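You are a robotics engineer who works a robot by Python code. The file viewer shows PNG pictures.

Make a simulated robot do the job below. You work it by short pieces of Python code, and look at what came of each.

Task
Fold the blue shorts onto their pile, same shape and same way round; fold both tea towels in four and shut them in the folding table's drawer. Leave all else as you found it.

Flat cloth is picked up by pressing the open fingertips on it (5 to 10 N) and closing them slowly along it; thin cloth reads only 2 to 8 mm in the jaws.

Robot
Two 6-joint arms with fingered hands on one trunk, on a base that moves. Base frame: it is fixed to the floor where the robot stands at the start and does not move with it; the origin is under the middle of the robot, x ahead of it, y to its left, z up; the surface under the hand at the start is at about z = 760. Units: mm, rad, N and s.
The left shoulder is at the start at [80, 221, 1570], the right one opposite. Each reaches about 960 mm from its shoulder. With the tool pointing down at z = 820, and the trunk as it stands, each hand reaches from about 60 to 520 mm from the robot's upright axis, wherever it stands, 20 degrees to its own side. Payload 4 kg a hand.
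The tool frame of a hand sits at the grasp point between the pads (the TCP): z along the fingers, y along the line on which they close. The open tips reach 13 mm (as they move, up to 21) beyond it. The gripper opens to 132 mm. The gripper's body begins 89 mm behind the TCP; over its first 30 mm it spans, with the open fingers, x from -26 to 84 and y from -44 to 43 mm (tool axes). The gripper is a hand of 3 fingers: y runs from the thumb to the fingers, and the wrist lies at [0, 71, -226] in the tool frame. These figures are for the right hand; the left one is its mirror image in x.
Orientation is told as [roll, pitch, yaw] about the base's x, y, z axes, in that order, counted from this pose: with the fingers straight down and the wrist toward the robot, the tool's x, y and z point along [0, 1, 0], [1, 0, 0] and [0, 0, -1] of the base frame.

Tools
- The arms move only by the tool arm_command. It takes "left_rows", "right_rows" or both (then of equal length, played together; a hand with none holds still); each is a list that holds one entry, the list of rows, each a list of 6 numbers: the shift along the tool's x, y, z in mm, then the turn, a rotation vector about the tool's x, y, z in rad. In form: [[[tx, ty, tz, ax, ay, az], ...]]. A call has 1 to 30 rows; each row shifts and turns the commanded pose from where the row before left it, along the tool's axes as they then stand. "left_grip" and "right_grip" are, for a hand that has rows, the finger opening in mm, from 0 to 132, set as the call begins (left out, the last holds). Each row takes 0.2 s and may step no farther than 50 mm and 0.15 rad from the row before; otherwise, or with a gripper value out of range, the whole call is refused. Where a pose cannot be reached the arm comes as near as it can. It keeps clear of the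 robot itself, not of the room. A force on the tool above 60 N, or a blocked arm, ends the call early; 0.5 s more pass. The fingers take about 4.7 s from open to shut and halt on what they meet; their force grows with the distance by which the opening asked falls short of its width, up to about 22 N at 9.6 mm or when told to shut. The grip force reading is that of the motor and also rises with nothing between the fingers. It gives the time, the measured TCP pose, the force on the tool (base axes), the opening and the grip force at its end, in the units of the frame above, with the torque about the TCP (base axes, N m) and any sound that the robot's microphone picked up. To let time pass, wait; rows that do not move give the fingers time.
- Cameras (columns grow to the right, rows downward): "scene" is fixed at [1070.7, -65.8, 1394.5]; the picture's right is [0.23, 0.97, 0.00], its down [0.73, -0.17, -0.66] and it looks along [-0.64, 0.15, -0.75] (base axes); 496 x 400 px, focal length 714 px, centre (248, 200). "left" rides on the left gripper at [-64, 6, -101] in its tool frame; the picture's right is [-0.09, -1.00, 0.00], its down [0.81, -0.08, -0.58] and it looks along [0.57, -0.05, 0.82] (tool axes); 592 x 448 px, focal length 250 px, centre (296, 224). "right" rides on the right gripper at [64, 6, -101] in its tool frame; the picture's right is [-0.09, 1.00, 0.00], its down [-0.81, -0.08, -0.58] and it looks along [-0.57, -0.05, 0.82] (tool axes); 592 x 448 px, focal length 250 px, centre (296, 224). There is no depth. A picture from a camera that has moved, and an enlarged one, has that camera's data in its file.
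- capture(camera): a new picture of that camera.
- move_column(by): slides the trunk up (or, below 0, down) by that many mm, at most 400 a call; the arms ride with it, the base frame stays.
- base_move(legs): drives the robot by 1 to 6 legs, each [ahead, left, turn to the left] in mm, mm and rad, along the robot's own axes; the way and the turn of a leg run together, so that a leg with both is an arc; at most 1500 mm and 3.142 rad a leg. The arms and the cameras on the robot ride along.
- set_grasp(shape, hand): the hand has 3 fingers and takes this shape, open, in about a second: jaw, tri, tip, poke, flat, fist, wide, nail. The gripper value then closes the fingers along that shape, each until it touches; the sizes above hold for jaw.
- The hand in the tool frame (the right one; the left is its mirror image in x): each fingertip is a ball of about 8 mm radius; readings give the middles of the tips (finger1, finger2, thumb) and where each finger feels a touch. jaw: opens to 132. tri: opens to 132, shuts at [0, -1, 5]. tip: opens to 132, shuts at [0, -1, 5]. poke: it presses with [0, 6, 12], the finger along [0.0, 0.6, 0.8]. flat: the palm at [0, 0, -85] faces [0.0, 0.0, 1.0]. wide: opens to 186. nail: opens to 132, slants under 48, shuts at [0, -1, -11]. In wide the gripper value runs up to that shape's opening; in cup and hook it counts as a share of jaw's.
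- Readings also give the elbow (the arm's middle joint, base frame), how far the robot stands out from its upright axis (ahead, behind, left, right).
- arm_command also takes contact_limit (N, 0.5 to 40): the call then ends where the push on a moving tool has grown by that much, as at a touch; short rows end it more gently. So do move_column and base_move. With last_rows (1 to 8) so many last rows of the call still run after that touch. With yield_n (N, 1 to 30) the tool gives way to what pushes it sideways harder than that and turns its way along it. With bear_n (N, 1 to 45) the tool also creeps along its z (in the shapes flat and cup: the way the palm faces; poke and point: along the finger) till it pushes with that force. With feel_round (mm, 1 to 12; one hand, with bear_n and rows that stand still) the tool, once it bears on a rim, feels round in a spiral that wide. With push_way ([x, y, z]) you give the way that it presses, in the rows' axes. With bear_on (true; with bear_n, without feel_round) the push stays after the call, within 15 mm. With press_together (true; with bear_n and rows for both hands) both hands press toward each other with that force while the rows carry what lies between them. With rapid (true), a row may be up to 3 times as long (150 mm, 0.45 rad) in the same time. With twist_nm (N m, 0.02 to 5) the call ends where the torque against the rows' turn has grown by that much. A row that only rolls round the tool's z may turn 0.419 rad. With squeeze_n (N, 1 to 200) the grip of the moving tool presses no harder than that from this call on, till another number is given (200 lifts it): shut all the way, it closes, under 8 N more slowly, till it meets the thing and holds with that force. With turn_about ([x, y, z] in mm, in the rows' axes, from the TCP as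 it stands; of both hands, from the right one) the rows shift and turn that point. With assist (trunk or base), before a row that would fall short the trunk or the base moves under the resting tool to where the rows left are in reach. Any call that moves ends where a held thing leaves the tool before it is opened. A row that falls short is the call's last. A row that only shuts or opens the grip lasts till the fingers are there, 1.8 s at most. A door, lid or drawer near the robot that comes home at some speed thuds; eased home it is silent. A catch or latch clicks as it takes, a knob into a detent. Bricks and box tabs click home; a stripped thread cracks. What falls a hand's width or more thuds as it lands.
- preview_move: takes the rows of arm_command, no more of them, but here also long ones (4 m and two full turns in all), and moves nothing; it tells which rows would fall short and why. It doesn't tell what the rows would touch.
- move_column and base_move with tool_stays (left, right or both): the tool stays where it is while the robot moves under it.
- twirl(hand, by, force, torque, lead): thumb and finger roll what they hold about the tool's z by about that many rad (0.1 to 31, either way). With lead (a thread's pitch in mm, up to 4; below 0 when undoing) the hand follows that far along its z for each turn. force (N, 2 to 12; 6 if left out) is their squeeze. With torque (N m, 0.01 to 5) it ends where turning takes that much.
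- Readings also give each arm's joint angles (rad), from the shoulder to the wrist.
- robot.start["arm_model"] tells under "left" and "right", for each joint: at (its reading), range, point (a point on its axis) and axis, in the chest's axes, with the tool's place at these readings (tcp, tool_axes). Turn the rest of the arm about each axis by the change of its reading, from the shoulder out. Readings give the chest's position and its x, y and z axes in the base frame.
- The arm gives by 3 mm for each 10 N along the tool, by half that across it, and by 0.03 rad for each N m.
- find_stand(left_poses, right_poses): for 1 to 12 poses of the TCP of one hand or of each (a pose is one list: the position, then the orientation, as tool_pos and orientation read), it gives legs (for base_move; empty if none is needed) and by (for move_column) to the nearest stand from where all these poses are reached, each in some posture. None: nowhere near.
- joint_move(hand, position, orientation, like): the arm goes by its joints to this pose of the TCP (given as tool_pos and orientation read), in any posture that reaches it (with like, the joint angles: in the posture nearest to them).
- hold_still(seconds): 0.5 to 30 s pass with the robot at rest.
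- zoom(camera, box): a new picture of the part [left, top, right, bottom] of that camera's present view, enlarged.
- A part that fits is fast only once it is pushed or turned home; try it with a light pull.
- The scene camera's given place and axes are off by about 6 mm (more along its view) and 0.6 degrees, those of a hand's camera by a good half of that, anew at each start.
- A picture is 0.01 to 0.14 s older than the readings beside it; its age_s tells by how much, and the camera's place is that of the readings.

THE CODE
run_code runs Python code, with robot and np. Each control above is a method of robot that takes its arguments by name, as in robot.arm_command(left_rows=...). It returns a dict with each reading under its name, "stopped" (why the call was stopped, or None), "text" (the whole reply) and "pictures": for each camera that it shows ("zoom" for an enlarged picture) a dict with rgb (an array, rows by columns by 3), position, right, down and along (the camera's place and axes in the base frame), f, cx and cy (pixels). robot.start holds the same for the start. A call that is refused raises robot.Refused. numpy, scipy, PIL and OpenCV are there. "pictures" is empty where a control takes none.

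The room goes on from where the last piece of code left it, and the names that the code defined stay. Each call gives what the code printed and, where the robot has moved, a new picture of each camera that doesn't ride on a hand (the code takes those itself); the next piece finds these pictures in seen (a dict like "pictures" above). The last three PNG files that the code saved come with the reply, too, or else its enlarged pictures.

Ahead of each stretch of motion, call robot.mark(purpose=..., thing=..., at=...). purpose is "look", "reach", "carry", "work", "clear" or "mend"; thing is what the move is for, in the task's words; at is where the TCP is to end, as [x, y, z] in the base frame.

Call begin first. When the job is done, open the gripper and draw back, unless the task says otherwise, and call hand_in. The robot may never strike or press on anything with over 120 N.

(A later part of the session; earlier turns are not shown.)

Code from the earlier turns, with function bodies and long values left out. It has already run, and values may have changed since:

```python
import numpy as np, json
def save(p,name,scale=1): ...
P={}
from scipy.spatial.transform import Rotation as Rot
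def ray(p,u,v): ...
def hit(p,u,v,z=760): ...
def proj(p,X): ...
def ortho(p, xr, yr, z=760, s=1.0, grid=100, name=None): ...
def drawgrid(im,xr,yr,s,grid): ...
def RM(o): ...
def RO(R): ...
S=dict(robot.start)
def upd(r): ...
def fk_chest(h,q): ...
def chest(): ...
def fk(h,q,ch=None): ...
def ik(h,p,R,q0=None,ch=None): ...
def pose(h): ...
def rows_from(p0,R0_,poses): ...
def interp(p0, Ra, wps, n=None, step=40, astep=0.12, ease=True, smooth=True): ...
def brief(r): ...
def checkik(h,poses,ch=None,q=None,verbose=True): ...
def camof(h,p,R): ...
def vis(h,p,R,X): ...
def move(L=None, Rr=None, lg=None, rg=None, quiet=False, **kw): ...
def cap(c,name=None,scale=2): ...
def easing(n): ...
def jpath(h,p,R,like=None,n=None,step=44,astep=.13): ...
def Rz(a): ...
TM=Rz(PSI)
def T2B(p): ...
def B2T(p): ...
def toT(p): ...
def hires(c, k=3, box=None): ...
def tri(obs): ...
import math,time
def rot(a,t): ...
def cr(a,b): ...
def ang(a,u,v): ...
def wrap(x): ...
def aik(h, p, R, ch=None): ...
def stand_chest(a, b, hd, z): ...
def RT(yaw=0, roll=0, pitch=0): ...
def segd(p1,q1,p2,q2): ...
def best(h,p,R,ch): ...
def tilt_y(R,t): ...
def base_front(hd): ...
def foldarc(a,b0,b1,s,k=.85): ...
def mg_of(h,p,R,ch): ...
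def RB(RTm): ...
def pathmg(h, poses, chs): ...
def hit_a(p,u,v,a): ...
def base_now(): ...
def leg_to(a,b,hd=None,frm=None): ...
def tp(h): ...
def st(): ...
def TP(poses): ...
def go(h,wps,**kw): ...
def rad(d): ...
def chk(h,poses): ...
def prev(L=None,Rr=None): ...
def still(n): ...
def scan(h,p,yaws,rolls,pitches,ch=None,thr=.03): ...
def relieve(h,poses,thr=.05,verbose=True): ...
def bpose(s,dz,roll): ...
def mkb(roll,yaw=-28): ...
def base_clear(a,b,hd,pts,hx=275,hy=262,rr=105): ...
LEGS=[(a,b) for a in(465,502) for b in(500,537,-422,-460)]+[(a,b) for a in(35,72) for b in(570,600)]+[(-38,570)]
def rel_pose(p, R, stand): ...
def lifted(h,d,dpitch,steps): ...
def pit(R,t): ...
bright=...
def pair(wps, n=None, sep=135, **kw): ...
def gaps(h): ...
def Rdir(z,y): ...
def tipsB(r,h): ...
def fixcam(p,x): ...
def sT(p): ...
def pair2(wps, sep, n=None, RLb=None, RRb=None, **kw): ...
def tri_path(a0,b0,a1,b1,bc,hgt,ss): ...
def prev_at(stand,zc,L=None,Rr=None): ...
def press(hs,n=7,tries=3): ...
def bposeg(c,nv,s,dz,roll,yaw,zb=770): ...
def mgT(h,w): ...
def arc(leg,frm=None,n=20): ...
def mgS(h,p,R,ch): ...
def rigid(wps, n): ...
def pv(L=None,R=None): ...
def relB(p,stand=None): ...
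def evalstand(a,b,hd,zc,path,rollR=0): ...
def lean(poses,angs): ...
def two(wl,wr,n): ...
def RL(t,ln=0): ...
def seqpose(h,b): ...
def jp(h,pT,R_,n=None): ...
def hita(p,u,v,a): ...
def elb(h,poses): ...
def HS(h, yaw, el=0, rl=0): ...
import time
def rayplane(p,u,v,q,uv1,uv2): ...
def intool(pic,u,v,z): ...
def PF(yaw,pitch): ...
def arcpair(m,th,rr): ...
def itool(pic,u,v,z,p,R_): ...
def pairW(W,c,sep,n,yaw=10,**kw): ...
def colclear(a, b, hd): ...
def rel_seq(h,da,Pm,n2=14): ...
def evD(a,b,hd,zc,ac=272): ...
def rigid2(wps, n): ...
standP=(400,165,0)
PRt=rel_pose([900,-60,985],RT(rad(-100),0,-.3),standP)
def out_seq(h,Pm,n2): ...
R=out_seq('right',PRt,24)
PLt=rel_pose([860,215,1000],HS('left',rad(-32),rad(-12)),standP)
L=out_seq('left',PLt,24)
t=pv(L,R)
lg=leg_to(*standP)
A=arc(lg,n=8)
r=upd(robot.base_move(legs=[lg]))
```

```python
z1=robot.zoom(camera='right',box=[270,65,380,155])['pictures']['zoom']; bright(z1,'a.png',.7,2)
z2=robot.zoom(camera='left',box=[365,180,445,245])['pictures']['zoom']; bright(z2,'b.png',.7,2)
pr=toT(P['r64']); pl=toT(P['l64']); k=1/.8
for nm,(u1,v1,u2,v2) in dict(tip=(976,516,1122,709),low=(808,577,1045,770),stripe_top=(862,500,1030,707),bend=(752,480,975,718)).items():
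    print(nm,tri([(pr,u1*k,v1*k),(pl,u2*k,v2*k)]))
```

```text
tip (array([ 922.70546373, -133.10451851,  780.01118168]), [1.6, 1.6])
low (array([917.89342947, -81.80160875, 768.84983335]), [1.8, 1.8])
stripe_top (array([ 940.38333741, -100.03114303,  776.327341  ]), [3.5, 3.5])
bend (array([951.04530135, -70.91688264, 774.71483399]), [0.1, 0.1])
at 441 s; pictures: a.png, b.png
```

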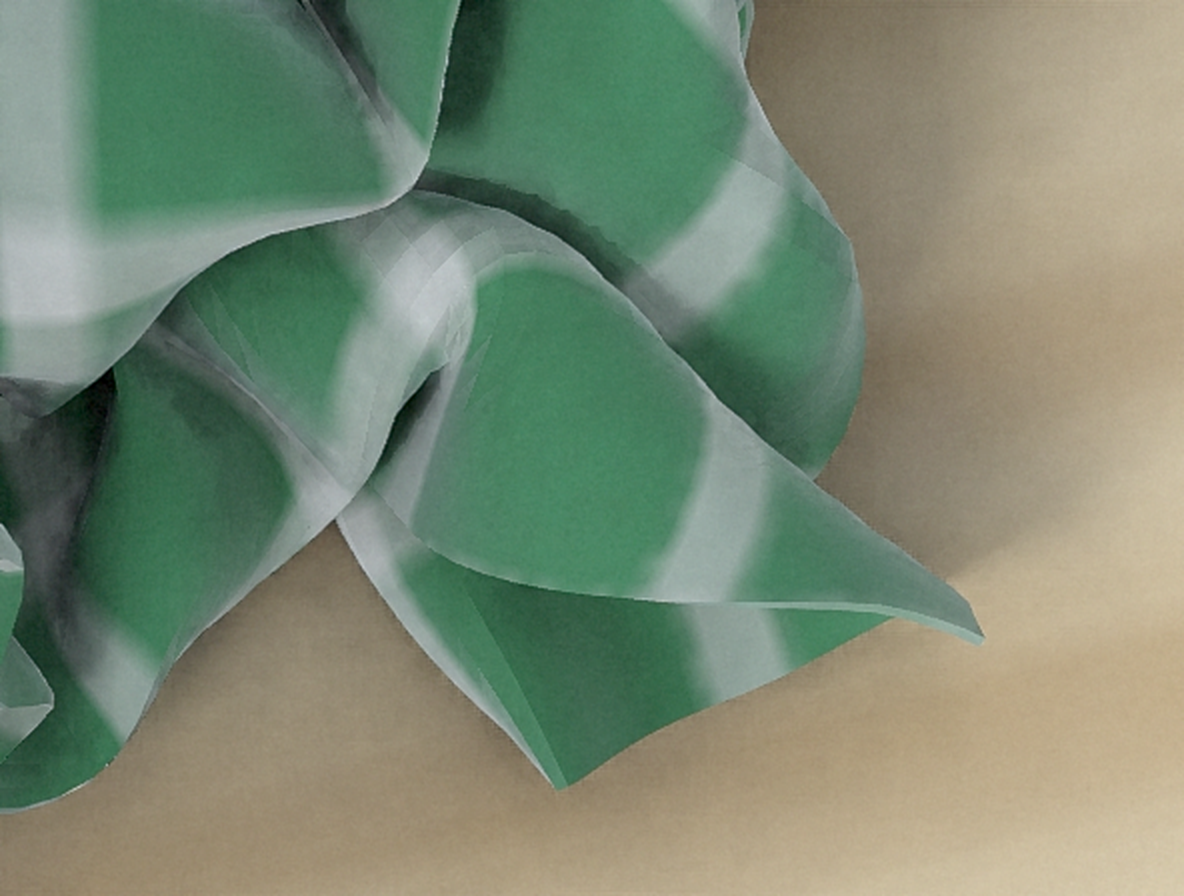

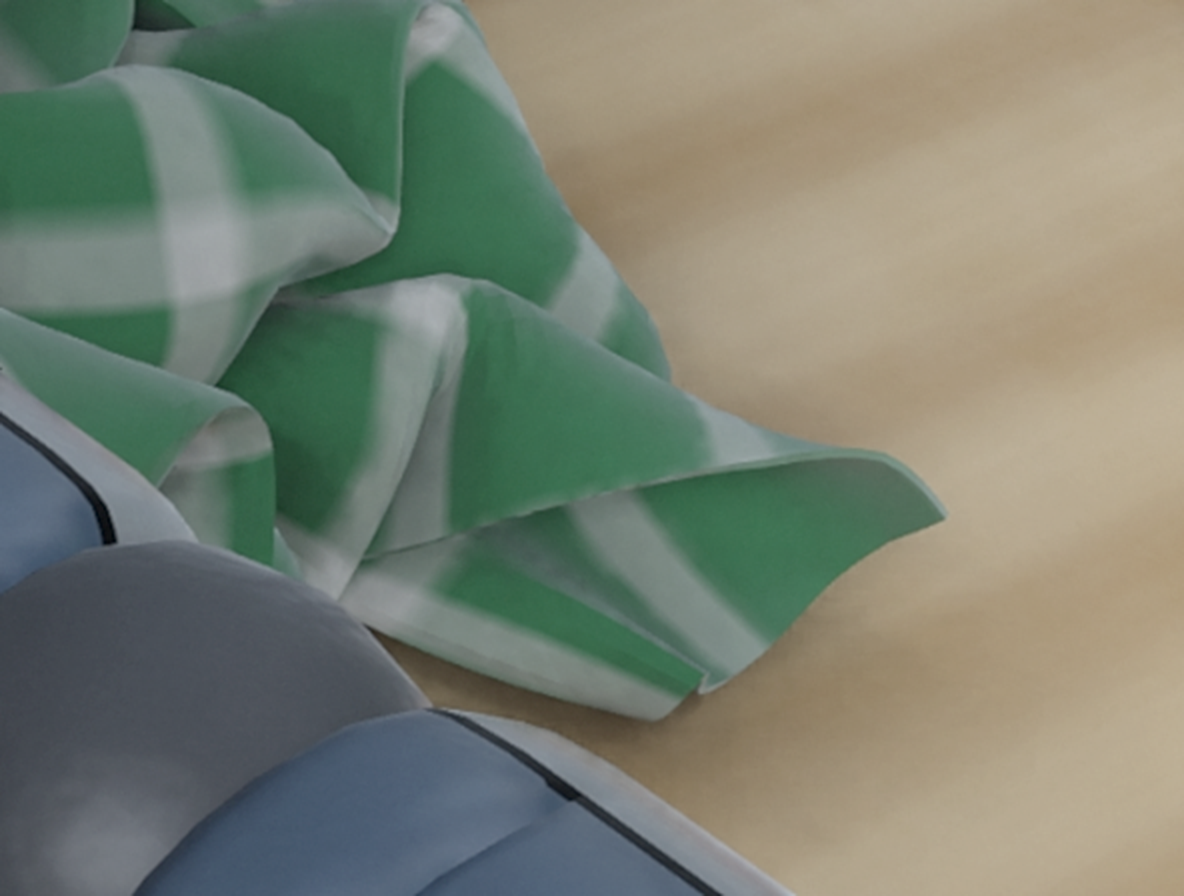

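```python
Z1=toT(z1); Z2=toT(z2)
for nm,(u1,v1,u2,v2) in dict(tip=(983,641,944,517),up1=(880,606,870,452),upS1=(722,600,795,455),upS2=(655,598,700,472),upB=(415,535,450,532),loS1=(793,668,770,642),loS2=(715,703,722,685),low=(565,789,657,720),cross=(430,275,425,308),ridgeS=(712,400,700,402)).items():
    X,e=tri([(Z1,u1/2,v1/2),(Z2,u2/2,v2/2)]); print(nm,X.round(),e)
ortho(toT(P['r64']),(880,1020),(-170,-20),785,5,10,'o1.png')
```

```text
tip [ 922. -133.  779.] [1.4, 1.4]
up1 [ 930. -121.  790.] [0.8, 0.8]
upS1 [ 933. -104.  795.] [2.6, 2.6]
upS2 [937. -96. 790.] [0.7, 0.7]
upB [951. -71. 778.] [1.2, 1.2]
loS1 [ 925. -113.  762.] [1.5, 1.5]
loS2 [ 923. -103.  760.] [1.5, 1.5]
low [919. -82. 768.] [0.5, 0.5]
cross [974. -79. 796.] [2.0, 2.0]
ridgeS [ 952. -108.  788.] [5.1, 5.1]
at 441 s; pictures: o1.png
```

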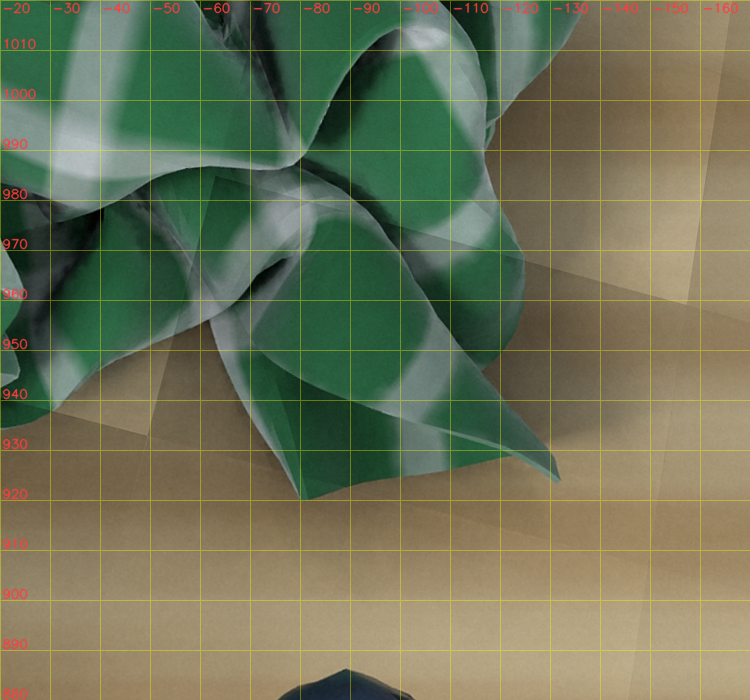

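```python
Qg=PF(rad(-20),-.9); hv=np.array([math.cos(rad(-20)),math.sin(rad(-20)),0]); Pg=np.array([949,-110,793.5])
R=go('right',[([885,-80,880],PF(rad(-40),-.75)),(Pg-52*hv+[0,0,14],Qg),(Pg-36*hv+[0,0,1],Qg)],n=16); chk('right',R); t=pv(None,R+TP([(Pg,Qg)])); print(t); assert t=='ok'
robot.mark(purpose='reach',thing='green tea towel',at=[float(x) for x in T2B(Pg)])
r=move(Rr=R,rg=30,quiet=True); print(r['stopped']); st()
z1=robot.zoom(camera='right',box=[190,100,410,290])['pictures']['zoom']; bright(z1,'a.png',.7,2)
z2=robot.zoom(camera='left',box=[365,170,485,260])['pictures']['zoom']; bright(z2,'b.png',.7,2)
```

```text
right 16 rows, min margin 0.28 max joint step 0.14
ok
None
base T 397 161 0.3 chest z 1500.0
  left T [856.9 217.  999.3] rpy deg [-78.    0.   58.2] open 26.5 F [2.4, -1.7, 2.3] q [0.045, -0.38, 0.0, 1.794, 1.449, -1.295, 0.016]
  right T [915.  -97.7 794.9] rpy deg [  0.2 -51.7 -20.3] open 30.9 F [-1.3, -1.2, 0.2] q [-0.019, -0.126, 0.0, 1.412, -0.082, -1.094, 0.407]
at 445 s; pictures: scene, a.png, b.png
```

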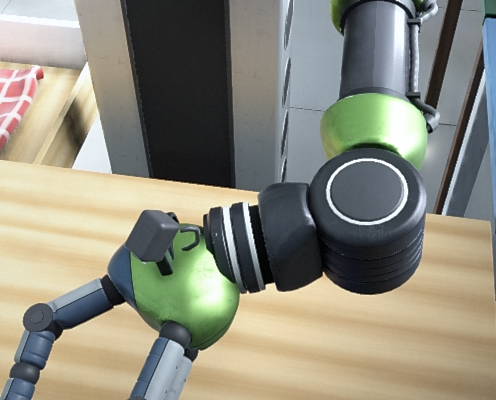

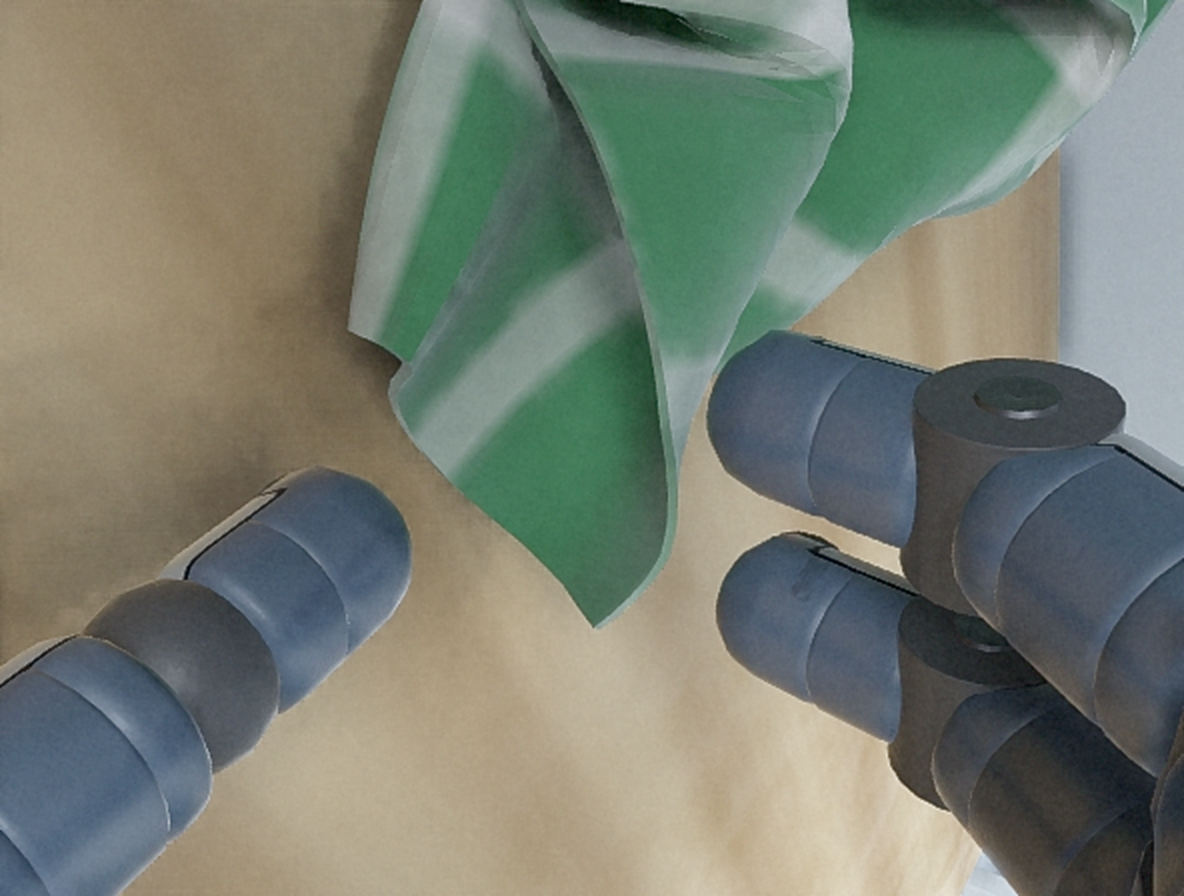

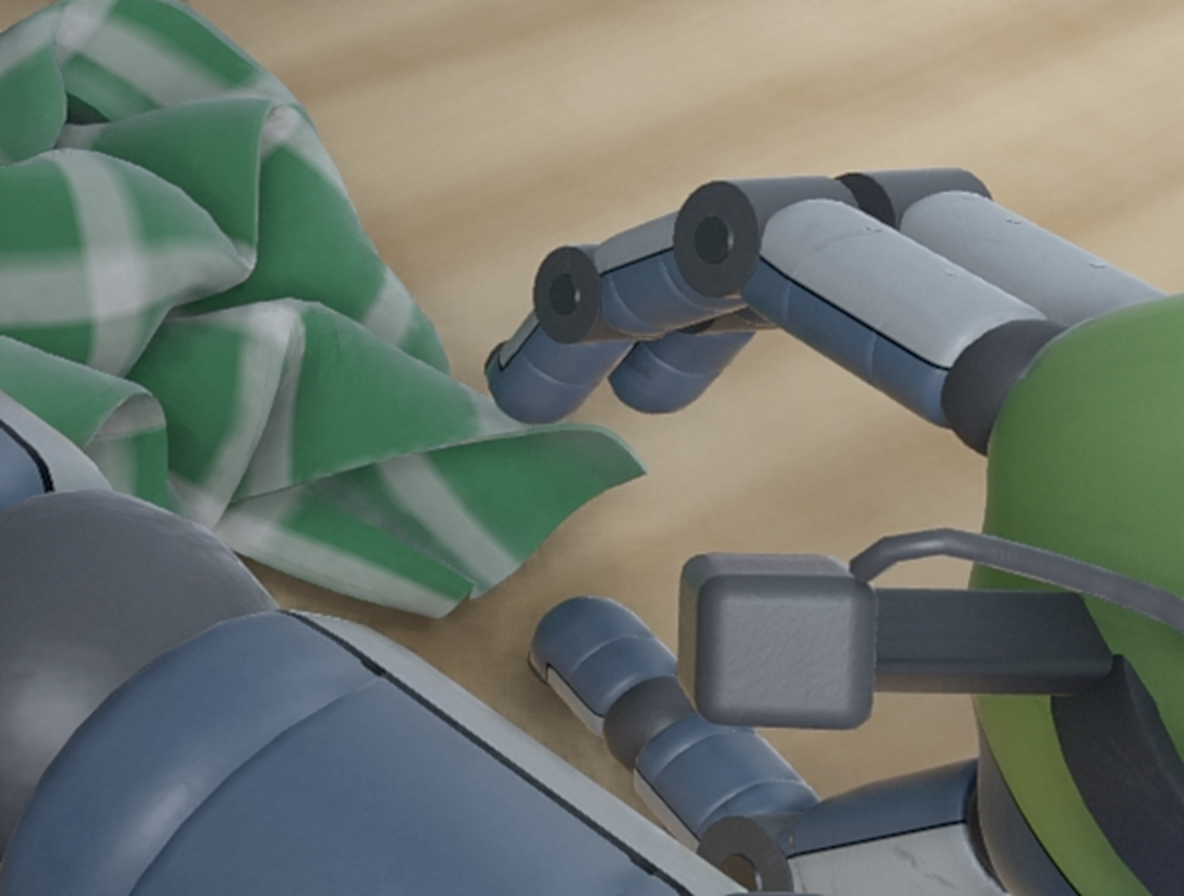

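```python
Z3=toT(z1)
for nm,(u1,v1,u2,v2) in dict(tip=(983,641,595,628),upS2=(655,598,660,358),loS1=(793,668,452,484),low=(565,789,403,362)).items():
    X,e=tri([(Z1,u1/2,v1/2),(Z3,u2/2,v2/2)]); print(nm,X.round(1),e)
p,R_=tp('right'); print([ (p+R_@np.array(f)).round(1) for f in S['right_fingertips']])
R=go('right',[(Pg+[0,0,-.5],Qg)],n=4)
r=move(Rr=R,quiet=True); print(r['stopped'],S['right_contact_force'])
z1=robot.zoom(camera='right',box=[190,130,410,320])['pictures']['zoom']; bright(z1,'a.png',.7,1.6)
z2=robot.zoom(camera='left',box=[365,170,485,260])['pictures']['zoom']; bright(z2,'b.png',.7,1.6)
```

```text
tip [ 922.7 -133.1  780.9] [1.1, 1.1]
upS2 [937.5 -95.8 793.2] [0.3, 0.3]
loS1 [ 925.3 -113.2  763. ] [1.3, 1.3]
low [918.8 -82.  777.6] [1.1, 1.1]
[array([936.4, -92.5, 810.2]), array([ 928.7, -115.8,  809.4]), array([903.8, -93.1, 772.9])]
None [-1.6, -2.1, 0.0]
at 446 s; pictures: scene, a.png, b.png
```

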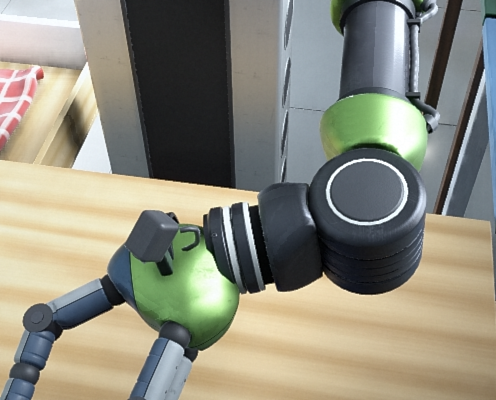

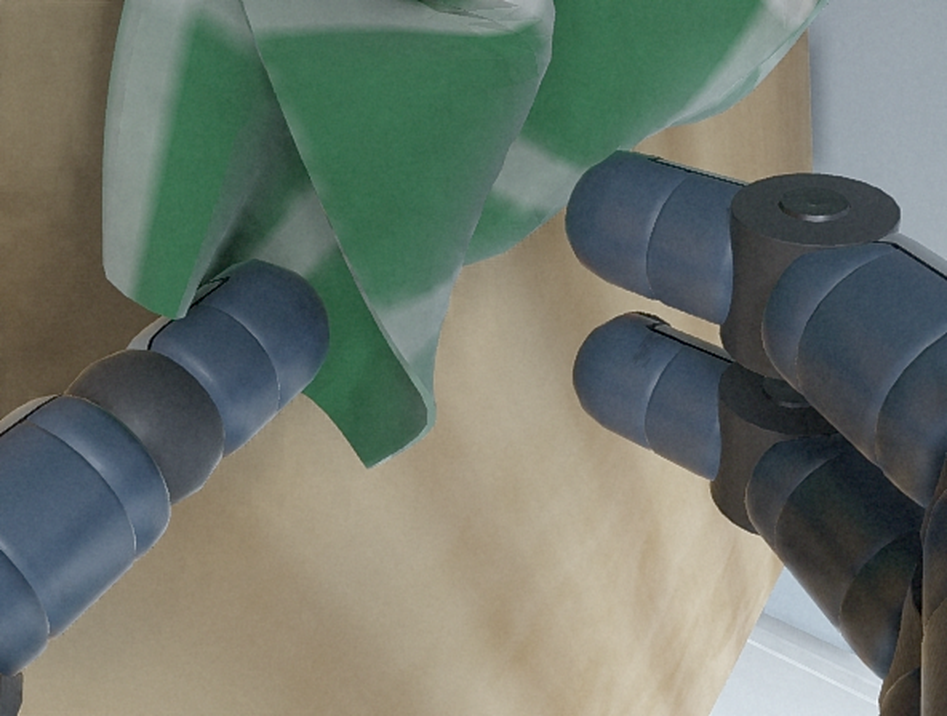

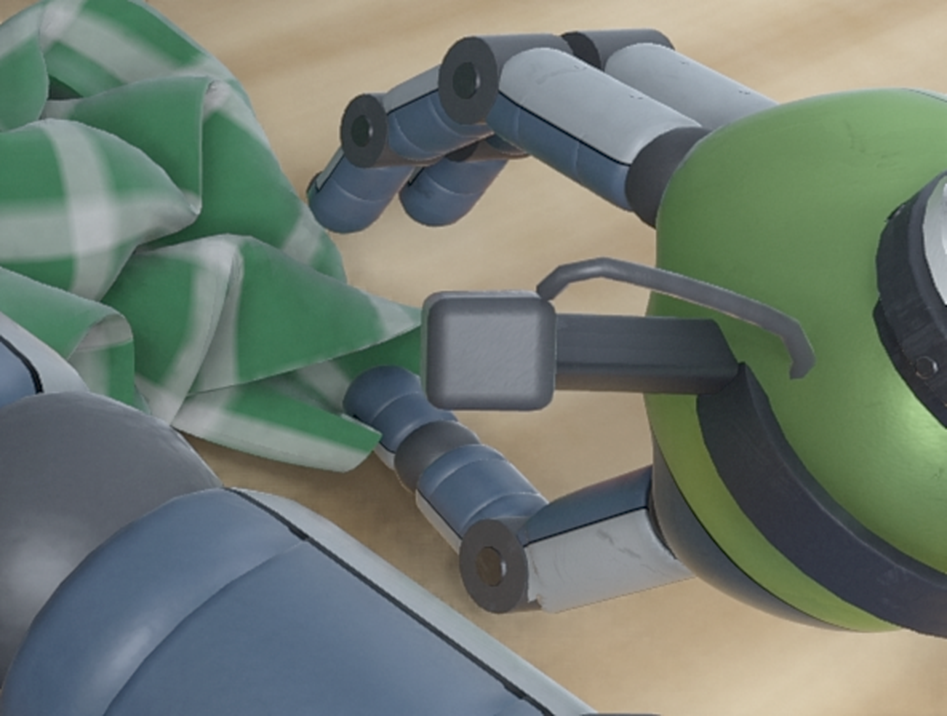

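```python
p,R_=tp('right')
R=TP([(p+hv*min(i+1,2)*1.5,R_) for i in range(8)])
r=move(Rr=R,rg=0,quiet=True); print(r['stopped'],gaps('right'),S['right_fingertips'])
z1=robot.zoom(camera='right',box=[190,130,410,320])['pictures']['zoom']; bright(z1,'a.png',.7,1.6)
z2=robot.zoom(camera='left',box=[365,170,485,260])['pictures']['zoom']; bright(z2,'b.png',.7,1.6)
```

```text
None [0.9, 1.1] [[12.9, 5.7, 6.4], [-12.1, 6.0, 5.4], [0.4, -5.6, 5.5]]
at 448 s; pictures: scene, a.png, b.png
```

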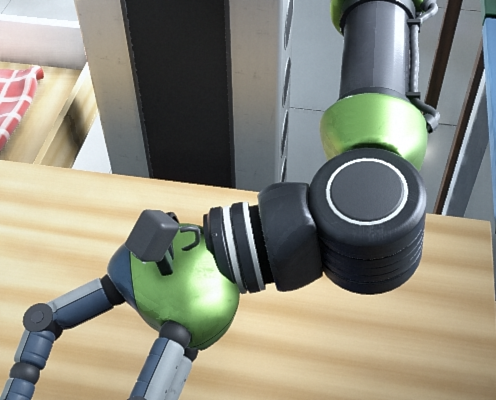

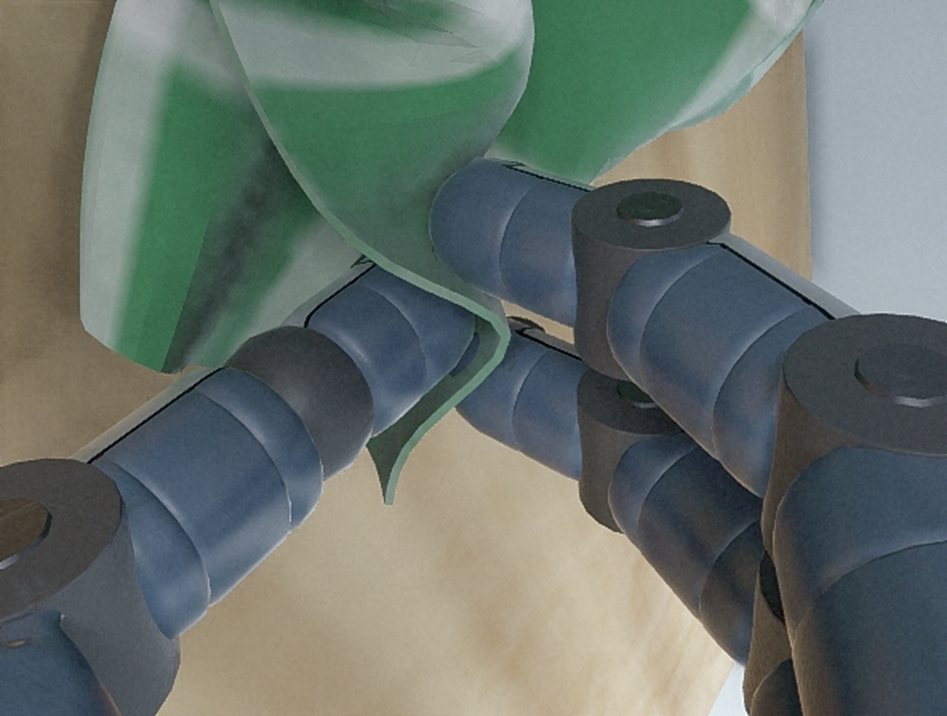

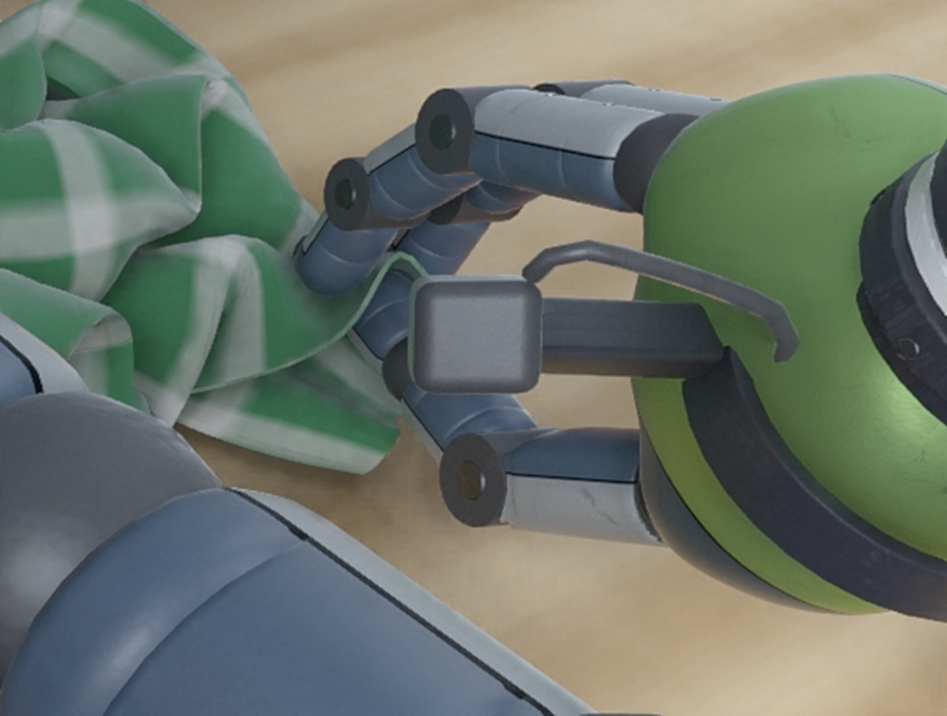

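```python
robot.mark(purpose='carry',thing='green tea towel',at=[float(x) for x in T2B([1010,110,1425])])
r=upd(robot.move_column(by=84)); print(r['stopped'],gaps('right'))
R=go('right',[([975,-80,1050],PF(rad(-18),-1.1)),([1000,-20,1280],PF(rad(-14),-1.45)),([1010,110,1425],PF(rad(-10),-1.57))],n=22)
L=go('left',[([830,275,1110],HS('left',rad(-27),rad(10)))],n=22)
chk('right',R); chk('left',L); t=pv(L,R); print(t); assert t=='ok'
r=move(L=L,Rr=R,quiet=True); print(r['stopped'],gaps('right')); st()
P['l65']=cap('left'); bright(P['l65'],'a.png',.8,1.6); P['r65']=cap('right'); bright(P['r65'],'b.png',.8,1.4)
```

```text
None [-1.0, -0.0]
right 22 rows, min margin 0.22 max joint step 0.1
left 22 rows, min margin 0.48 max joint step 0.03
ok
None [-0.5, 0.2]
base T 397 161 0.3 chest z 1583.4
  left T [ 828.6  275.3 1110.5] rpy deg [-100.    -0.1   63. ] open 26.5 F [3.5, -1.9, 3.1] q [0.297, -0.415, 0.0, 1.635, 1.726, -1.531, -0.476]
  right T [1010.   112.1 1424.3] rpy deg [-44.9 -89.6  35.2] open 0.0 F [-2.0, -1.6, -1.0] q [-0.595, 0.297, 0.0, 2.244, -0.579, -1.798, 0.412]
at 456 s; pictures: scene, a.png, b.png
```

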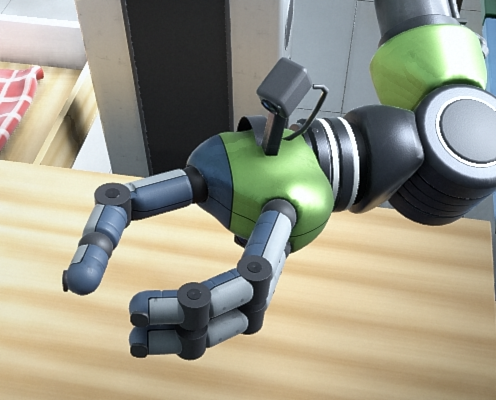

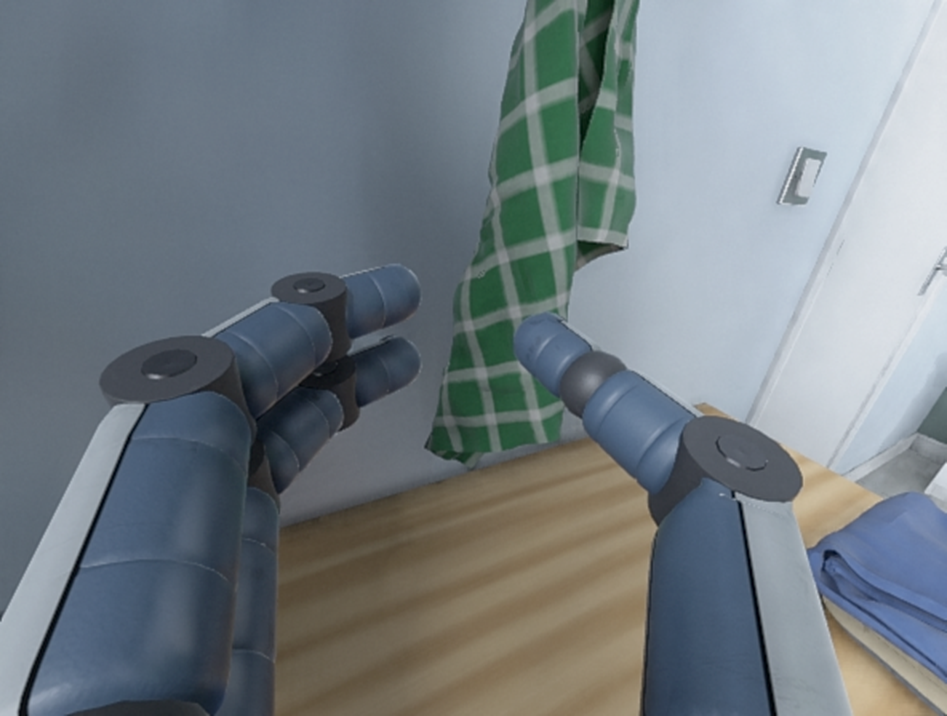

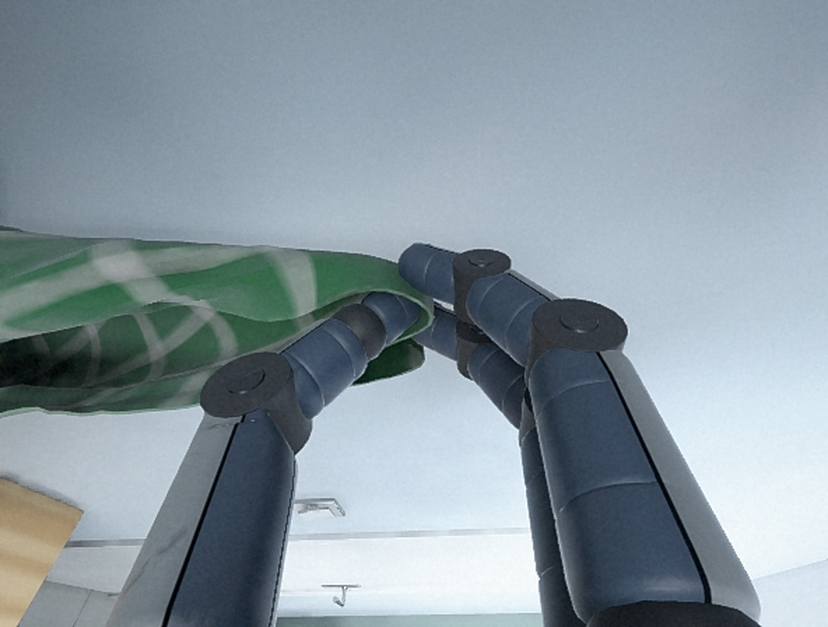

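```python
lg=leg_to(110,228,0); print(lg,min(base_clear(a,b,h,LEGS) for a,b,h in arc(lg)))
robot.mark(purpose='carry',thing='green tea towel',at=[float(x) for x in T2B([723,176,1425])])
r=upd(robot.base_move(legs=[lg])); print(r['stopped'],gaps('right')); st()
time.sleep(2.5)
P['l66']=hires('left',2,box=[200,0,480,320]); P['s66']=cap('scene'); bright(P['l66'],'a.png',.8,.8); bright(P['s66'],'b.png',.9,2)
z1=robot.zoom(camera='right',box=[0,120,340,340])['pictures']['zoom']; bright(z1,'c.png',.7,2)
```

```text
[-286.7883580152711, 67.96585863719642, -0.005879020478639141] 49.09016974987043
None [-0.5, 0.2]
base T 112 226 -0.1 chest z 1583.4
  left T [ 542.   339.  1110.7] rpy deg [-100.1   -0.2   62.6] open 26.5 F [3.8, -2.0, 3.4] q [0.295, -0.415, 0.0, 1.634, 1.726, -1.531, -0.478]
  right T [ 721.2  174.4 1425.5] rpy deg [-57.1 -89.6  47. ] open 0.0 F [-1.9, -1.8, -0.9] q [-0.595, 0.295, 0.0, 2.248, -0.579, -1.798, 0.41]
at 462 s; pictures: scene, a.png, b.png, c.png
```

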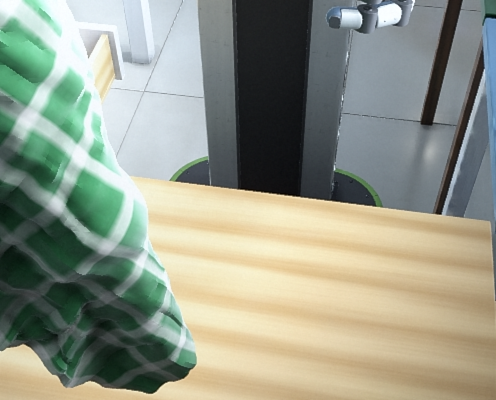

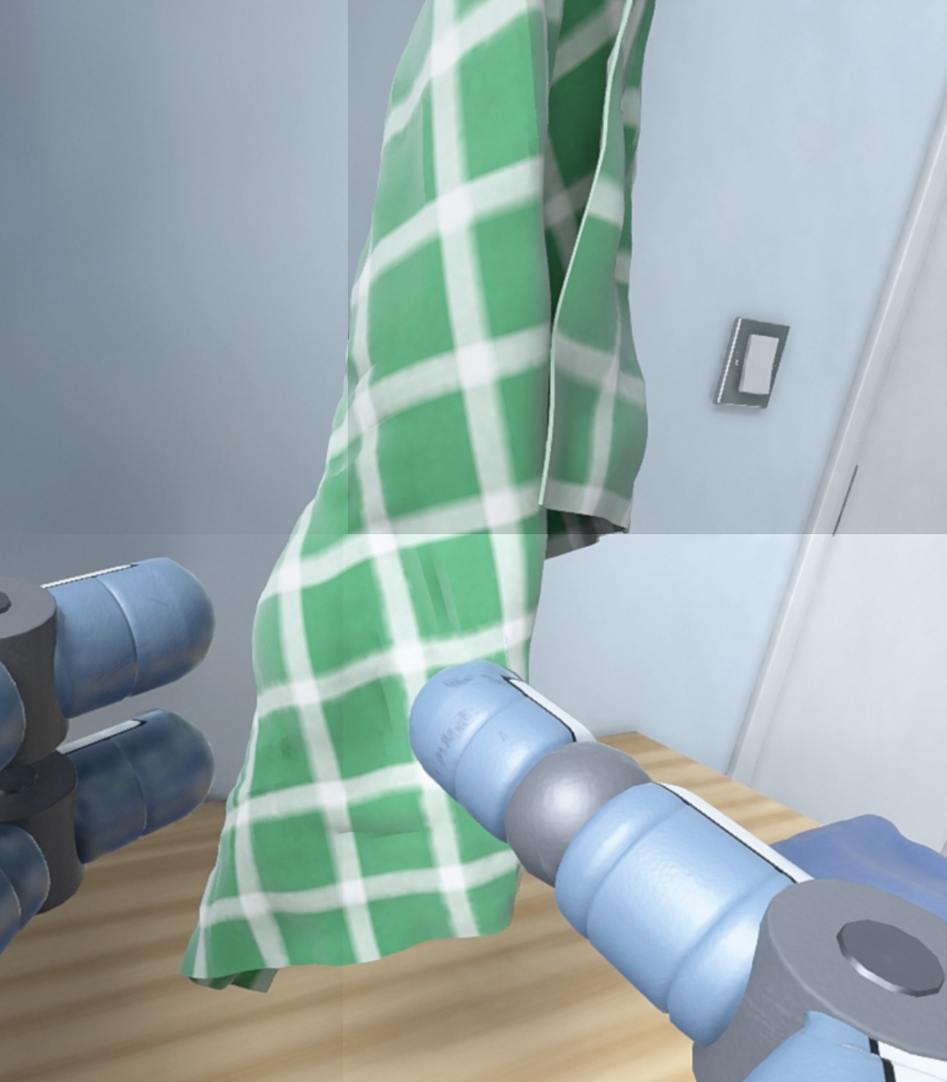

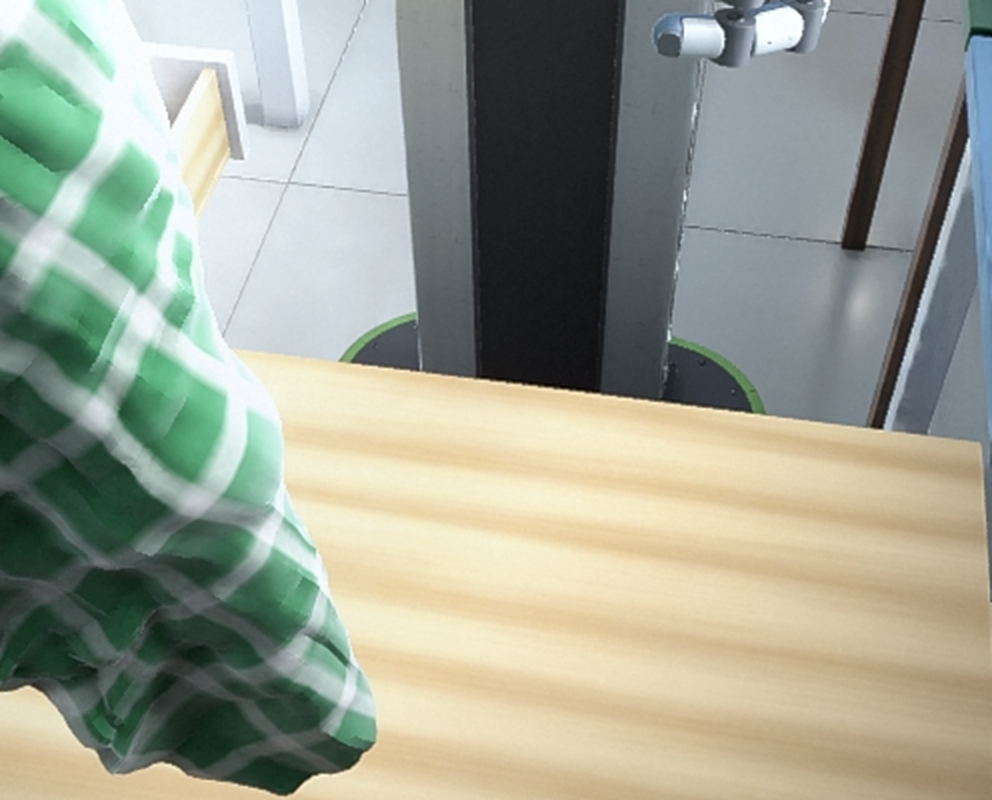

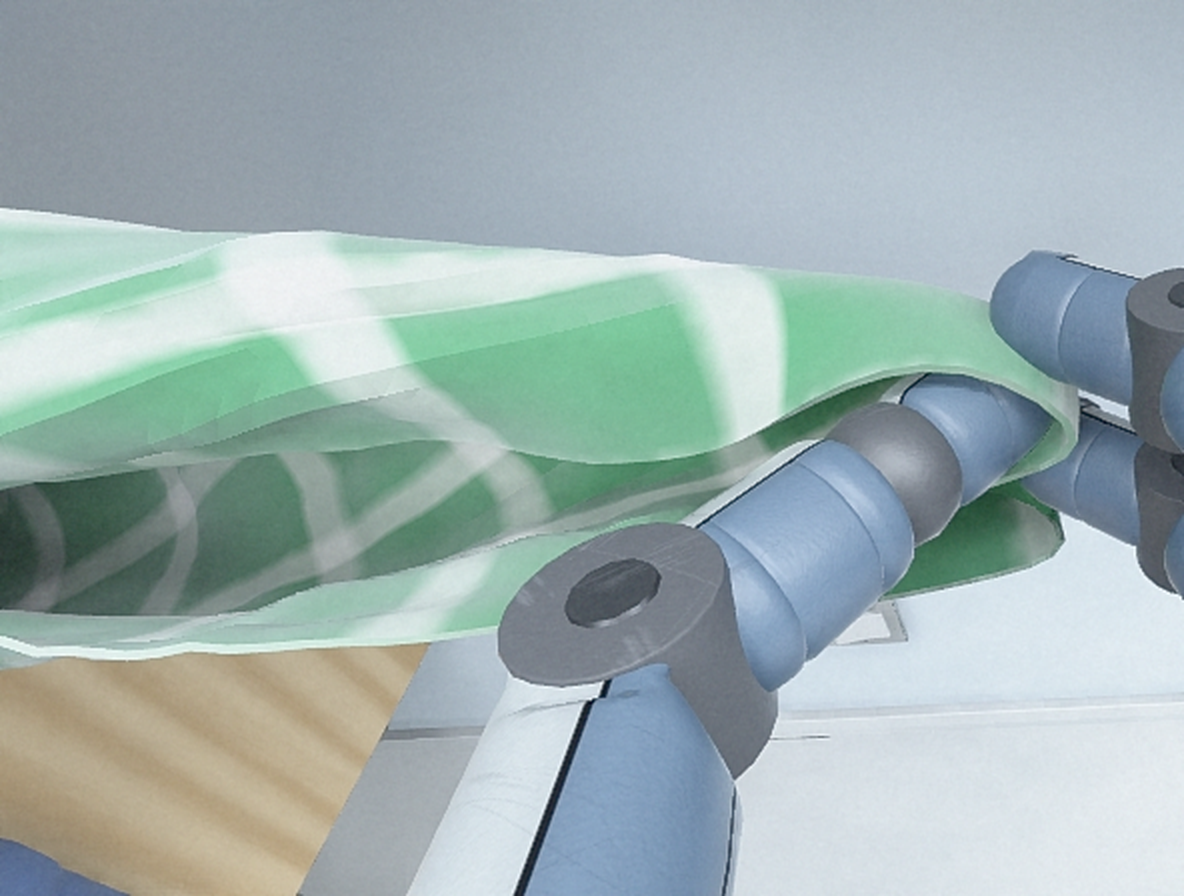

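```python
def sols(h,p,R_):
    s=aik(h,T2B(p),TM@R_); return [(round(o[1],2),o[0].round(1).tolist()) for o in s]
print(S['right_joint angles'])
for hd_,rl in[(40,90),(50,75),(60,75),(50,60)]:
    print(hd_,rl)
    for a,z,el in[(635,1285,0),(575,1255,0),(700,1135,-12),(846,1004,-28),(740,900,-35),(630,795,-42)]:
        print('   ',a,z,sols('right',[a,45,z],HS('right',rad(hd_),rad(el),rad(rl))))
```

```text
[-0.595, 0.295, 0.0, 2.248, -0.579, -1.798, 0.41]
40 90
    635 1285 [(np.float64(0.57), [0.4, -0.2, 0.0, 1.9, 2.3, -1.1, 1.3]), (np.float64(0.64), [0.4, -0.2, 0.0, 1.9, -0.8, 1.1, -1.8])]
    575 1255 [(np.float64(0.55), [0.5, -0.4, 0.0, 1.9, 2.3, -1.3, 1.3]), (np.float64(0.62), [0.5, -0.4, 0.0, 1.9, -0.8, 1.3, -1.8])]
    700 1135 [(np.float64(0.67), [0.3, -0.1, 0.0, 1.5, 2.2, -1.2, 1.1]), (np.float64(0.81), [0.3, -0.1, 0.0, 1.5, -1.0, 1.2, -2.0])]
    846 1004 []
    740 900 []
    630 795 []
50 75
    635 1285 [(np.float64(0.56), [0.4, -0.1, 0.0, 1.8, 2.2, -1.4, 1.3]), (np.float64(0.56), [0.4, -0.1, 0.0, 1.8, -0.9, 1.4, -1.8])]
    575 1255 [(np.float64(0.43), [0.5, -0.2, 0.0, 1.8, 2.2, -1.6, 1.3]), (np.float64(0.43), [0.5, -0.2, 0.0, 1.8, -0.9, 1.6, -1.8])]
    700 1135 [(np.float64(0.46), [0.4, 0.1, 0.0, 1.3, 2.0, -1.5, 1.1]), (np.float64(0.46), [0.4, 0.1, 0.0, 1.3, -1.1, 1.5, -2.1])]
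    846 1004 []
    740 900 []
    630 795 []
60 75
    635 1285 [(np.float64(0.41), [0.4, 0.0, 0.0, 1.7, 2.3, -1.6, 1.4]), (np.float64(0.41), [0.4, 0.0, 0.0, 1.7, -0.9, 1.6, -1.7])]
    575 1255 [(np.float64(0.3), [0.5, -0.1, 0.0, 1.7, 2.3, -1.7, 1.4]), (np.float64(0.3), [0.5, -0.1, 0.0, 1.7, -0.9, 1.7, -1.7])]
    700 1135 [(np.float64(0.28), [0.4, 0.2, 0.0, 1.1, 2.0, -1.7, 1.1]), (np.float64(0.28), [0.4, 0.2, 0.0, 1.1, -1.1, 1.7, -2.0])]
    846 1004 []
    740 900 []
    630 795 []
50 60
    635 1285 [(np.float64(0.4), [0.4, -0.0, 0.0, 1.8, 2.2, -1.6, 1.1]), (np.float64(0.4), [0.4, -0.0, 0.0, 1.8, -1.0, 1.6, -2.0])]
    575 1255 [(np.float64(0.28), [0.5, -0.2, 0.0, 1.8, 2.2, -1.7, 1.1]), (np.float64(0.28), [0.5, -0.2, 0.0, 1.8, -1.0, 1.7, -2.0])]
    700 1135 [(np.float64(0.32), [0.4, 0.1, 0.0, 1.3, 2.0, -1.7, 0.9]), (np.float64(0.32), [0.4, 0.1, 0.0, 1.3, -1.2, 1.7, -2.3])]
    846 1004 []
    740 900 []
    630 795 []
at 462 s; pictures: none, as the robot has not moved
```

```python
a0,b0,h0=base_now()
def mS(h,p,R_,zc,stand=None):
    ch=stand_chest(*(stand or (a0,b0,h0)),zc); s=aik(h,np.array(p,float),R_,ch)
    if not s: return -9
    return round(float(s[0][1]),2)
for zc in(1584,1500,1450,1400):
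    print(zc)
    for cb in(30,):
      for hd_,rl in[(45,75),(35,80)]:
        print('  R',hd_,[mS('right',[a,cb,z],HS('right',rad(hd_),rad(el),rad(rl)),zc) for a,z,el in[(540,1250,0),(620,1170,-15),(700,1090,-30),(795,1000,-42),(690,900,-45),(585,795,-48)]])
    print('  L   ',[mS('left',[a,330,z],PF(rad(-10),t),zc) for a,z,t in[(540,1250,-1.7),(620,1170,-1.5),(700,1090,-1.25),(795,1000,-1.0),(690,900,-.95),(585,792,-.85)]])
```

```text
1584
  R 45 [0.39, 0.51, 0.64, 0.69, 0.63, -9]
  R 35 [0.57, 0.75, 0.91, 0.89, 0.8, 0.31]
  L    [0.14, 0.38, 0.69, 0.76, 0.94, 0.91]
1500
  R 45 [0.4, 0.6, 0.67, 0.76, 0.71, 0.65]
  R 35 [0.32, 0.5, 0.74, 1.04, 0.98, 0.88]
  L    [-0.08, 0.17, 0.48, 0.52, 0.68, 0.86]
1450
  R 45 [0.28, 0.48, 0.69, 0.75, 0.7, 0.63]
  R 35 [0.19, 0.37, 0.61, 1.02, 0.98, 0.89]
  L    [-0.2, 0.06, 0.38, 0.38, 0.53, 0.72]
1400
  R 45 [0.17, 0.37, 0.62, 0.74, 0.69, 0.62]
  R 35 [0.07, 0.26, 0.5, 0.9, 0.84, 0.86]
  L    [-0.3, -0.03, 0.25, 0.24, 0.39, 0.57]
at 462 s; pictures: none, as the robot has not moved
```

```python
pl=toT(P['l66']); Zr=toT(z1); k=1/.8
E=np.array([(630,5),(612,85),(598,170),(575,255),(555,330),(549,420),(540,503)],float)
Ei=np.stack([np.interp(np.linspace(0,6,120),np.arange(7),E[:,i]) for i in(0,1)],1)
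for uv in[(5,640),(60,650),(150,652),(300,648)]:
    best=min((tri([(pl,u*k,v*k),(Zr,uv[0]/2,uv[1]/2)])+((u,v),) for u,v in Ei),key=lambda o:o[1][0])
    print(uv,best[0].round(),best[1],np.round(best[2]))
o=np.array(pl['position']); d=ray(pl,540*k,503*k); print(o,[(o+d*t).round() for t in(260,290,320,350)])
```

```text
(5, 640) [ 707.  153. 1268.] [0.9, 0.9] [630.   5.]
(60, 650) [ 710.  148. 1270.] [2.5, 2.5] [630.   5.]
(150, 652) [ 716.  140. 1273.] [4.3, 4.3] [630.   5.]
(300, 648) [ 728.  125. 1280.] [7.2, 7.2] [630.   5.]
[ 446.60606645  394.1249439  1157.3       ] [array([ 636.,  218., 1126.]), array([ 658.,  198., 1123.]), array([ 679.,  178., 1119.]), array([ 701.,  158., 1116.])]
at 462 s; pictures: none, as the robot has not moved
```

```python
R=go('right',[([715,215,1425],PF(rad(28),-1.6))],n=9)
L=go('left',[([628,280,1140],HS('left',rad(-50),0))],n=9)
chk('right',R); chk('left',L); t=pv(L,R); print(t); assert t=='ok'
robot.mark(purpose='reach',thing='green tea towel',at=[float(x) for x in T2B([708,174,1139])])
r=move(L=L,Rr=R,lg=32,quiet=True); print(r['stopped'],gaps('right')); st()
time.sleep(2.5)
P['l67']=cap('left'); P['s67']=cap('scene'); bright(P['l67'],'a.png',.8,2); bright(P['s67'],'b.png',.9,2)
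```

```text
right 9 rows, min margin 0.22 max joint step 0.1
left 9 rows, min margin 0.3 max joint step 0.06
ok
None [-2.5, -1.6]
base T 112 226 -0.1 chest z 1583.4
  left T [ 629.8  279.1 1139.4] rpy deg [-90.2   0.1  40.1] open 32.0 F [3.4, -2.3, 3.2] q [0.143, -0.08, 0.0, 1.566, 1.562, -1.71, -0.089]
  right T [ 716.9  214.2 1424.5] rpy deg [ 179.   -88.4 -150.9] open 0.0 F [-2.6, -1.3, -0.5] q [-0.307, 0.209, 0.0, 2.349, 0.145, -1.663, -0.101]
at 468 s; pictures: scene, a.png, b.png
```

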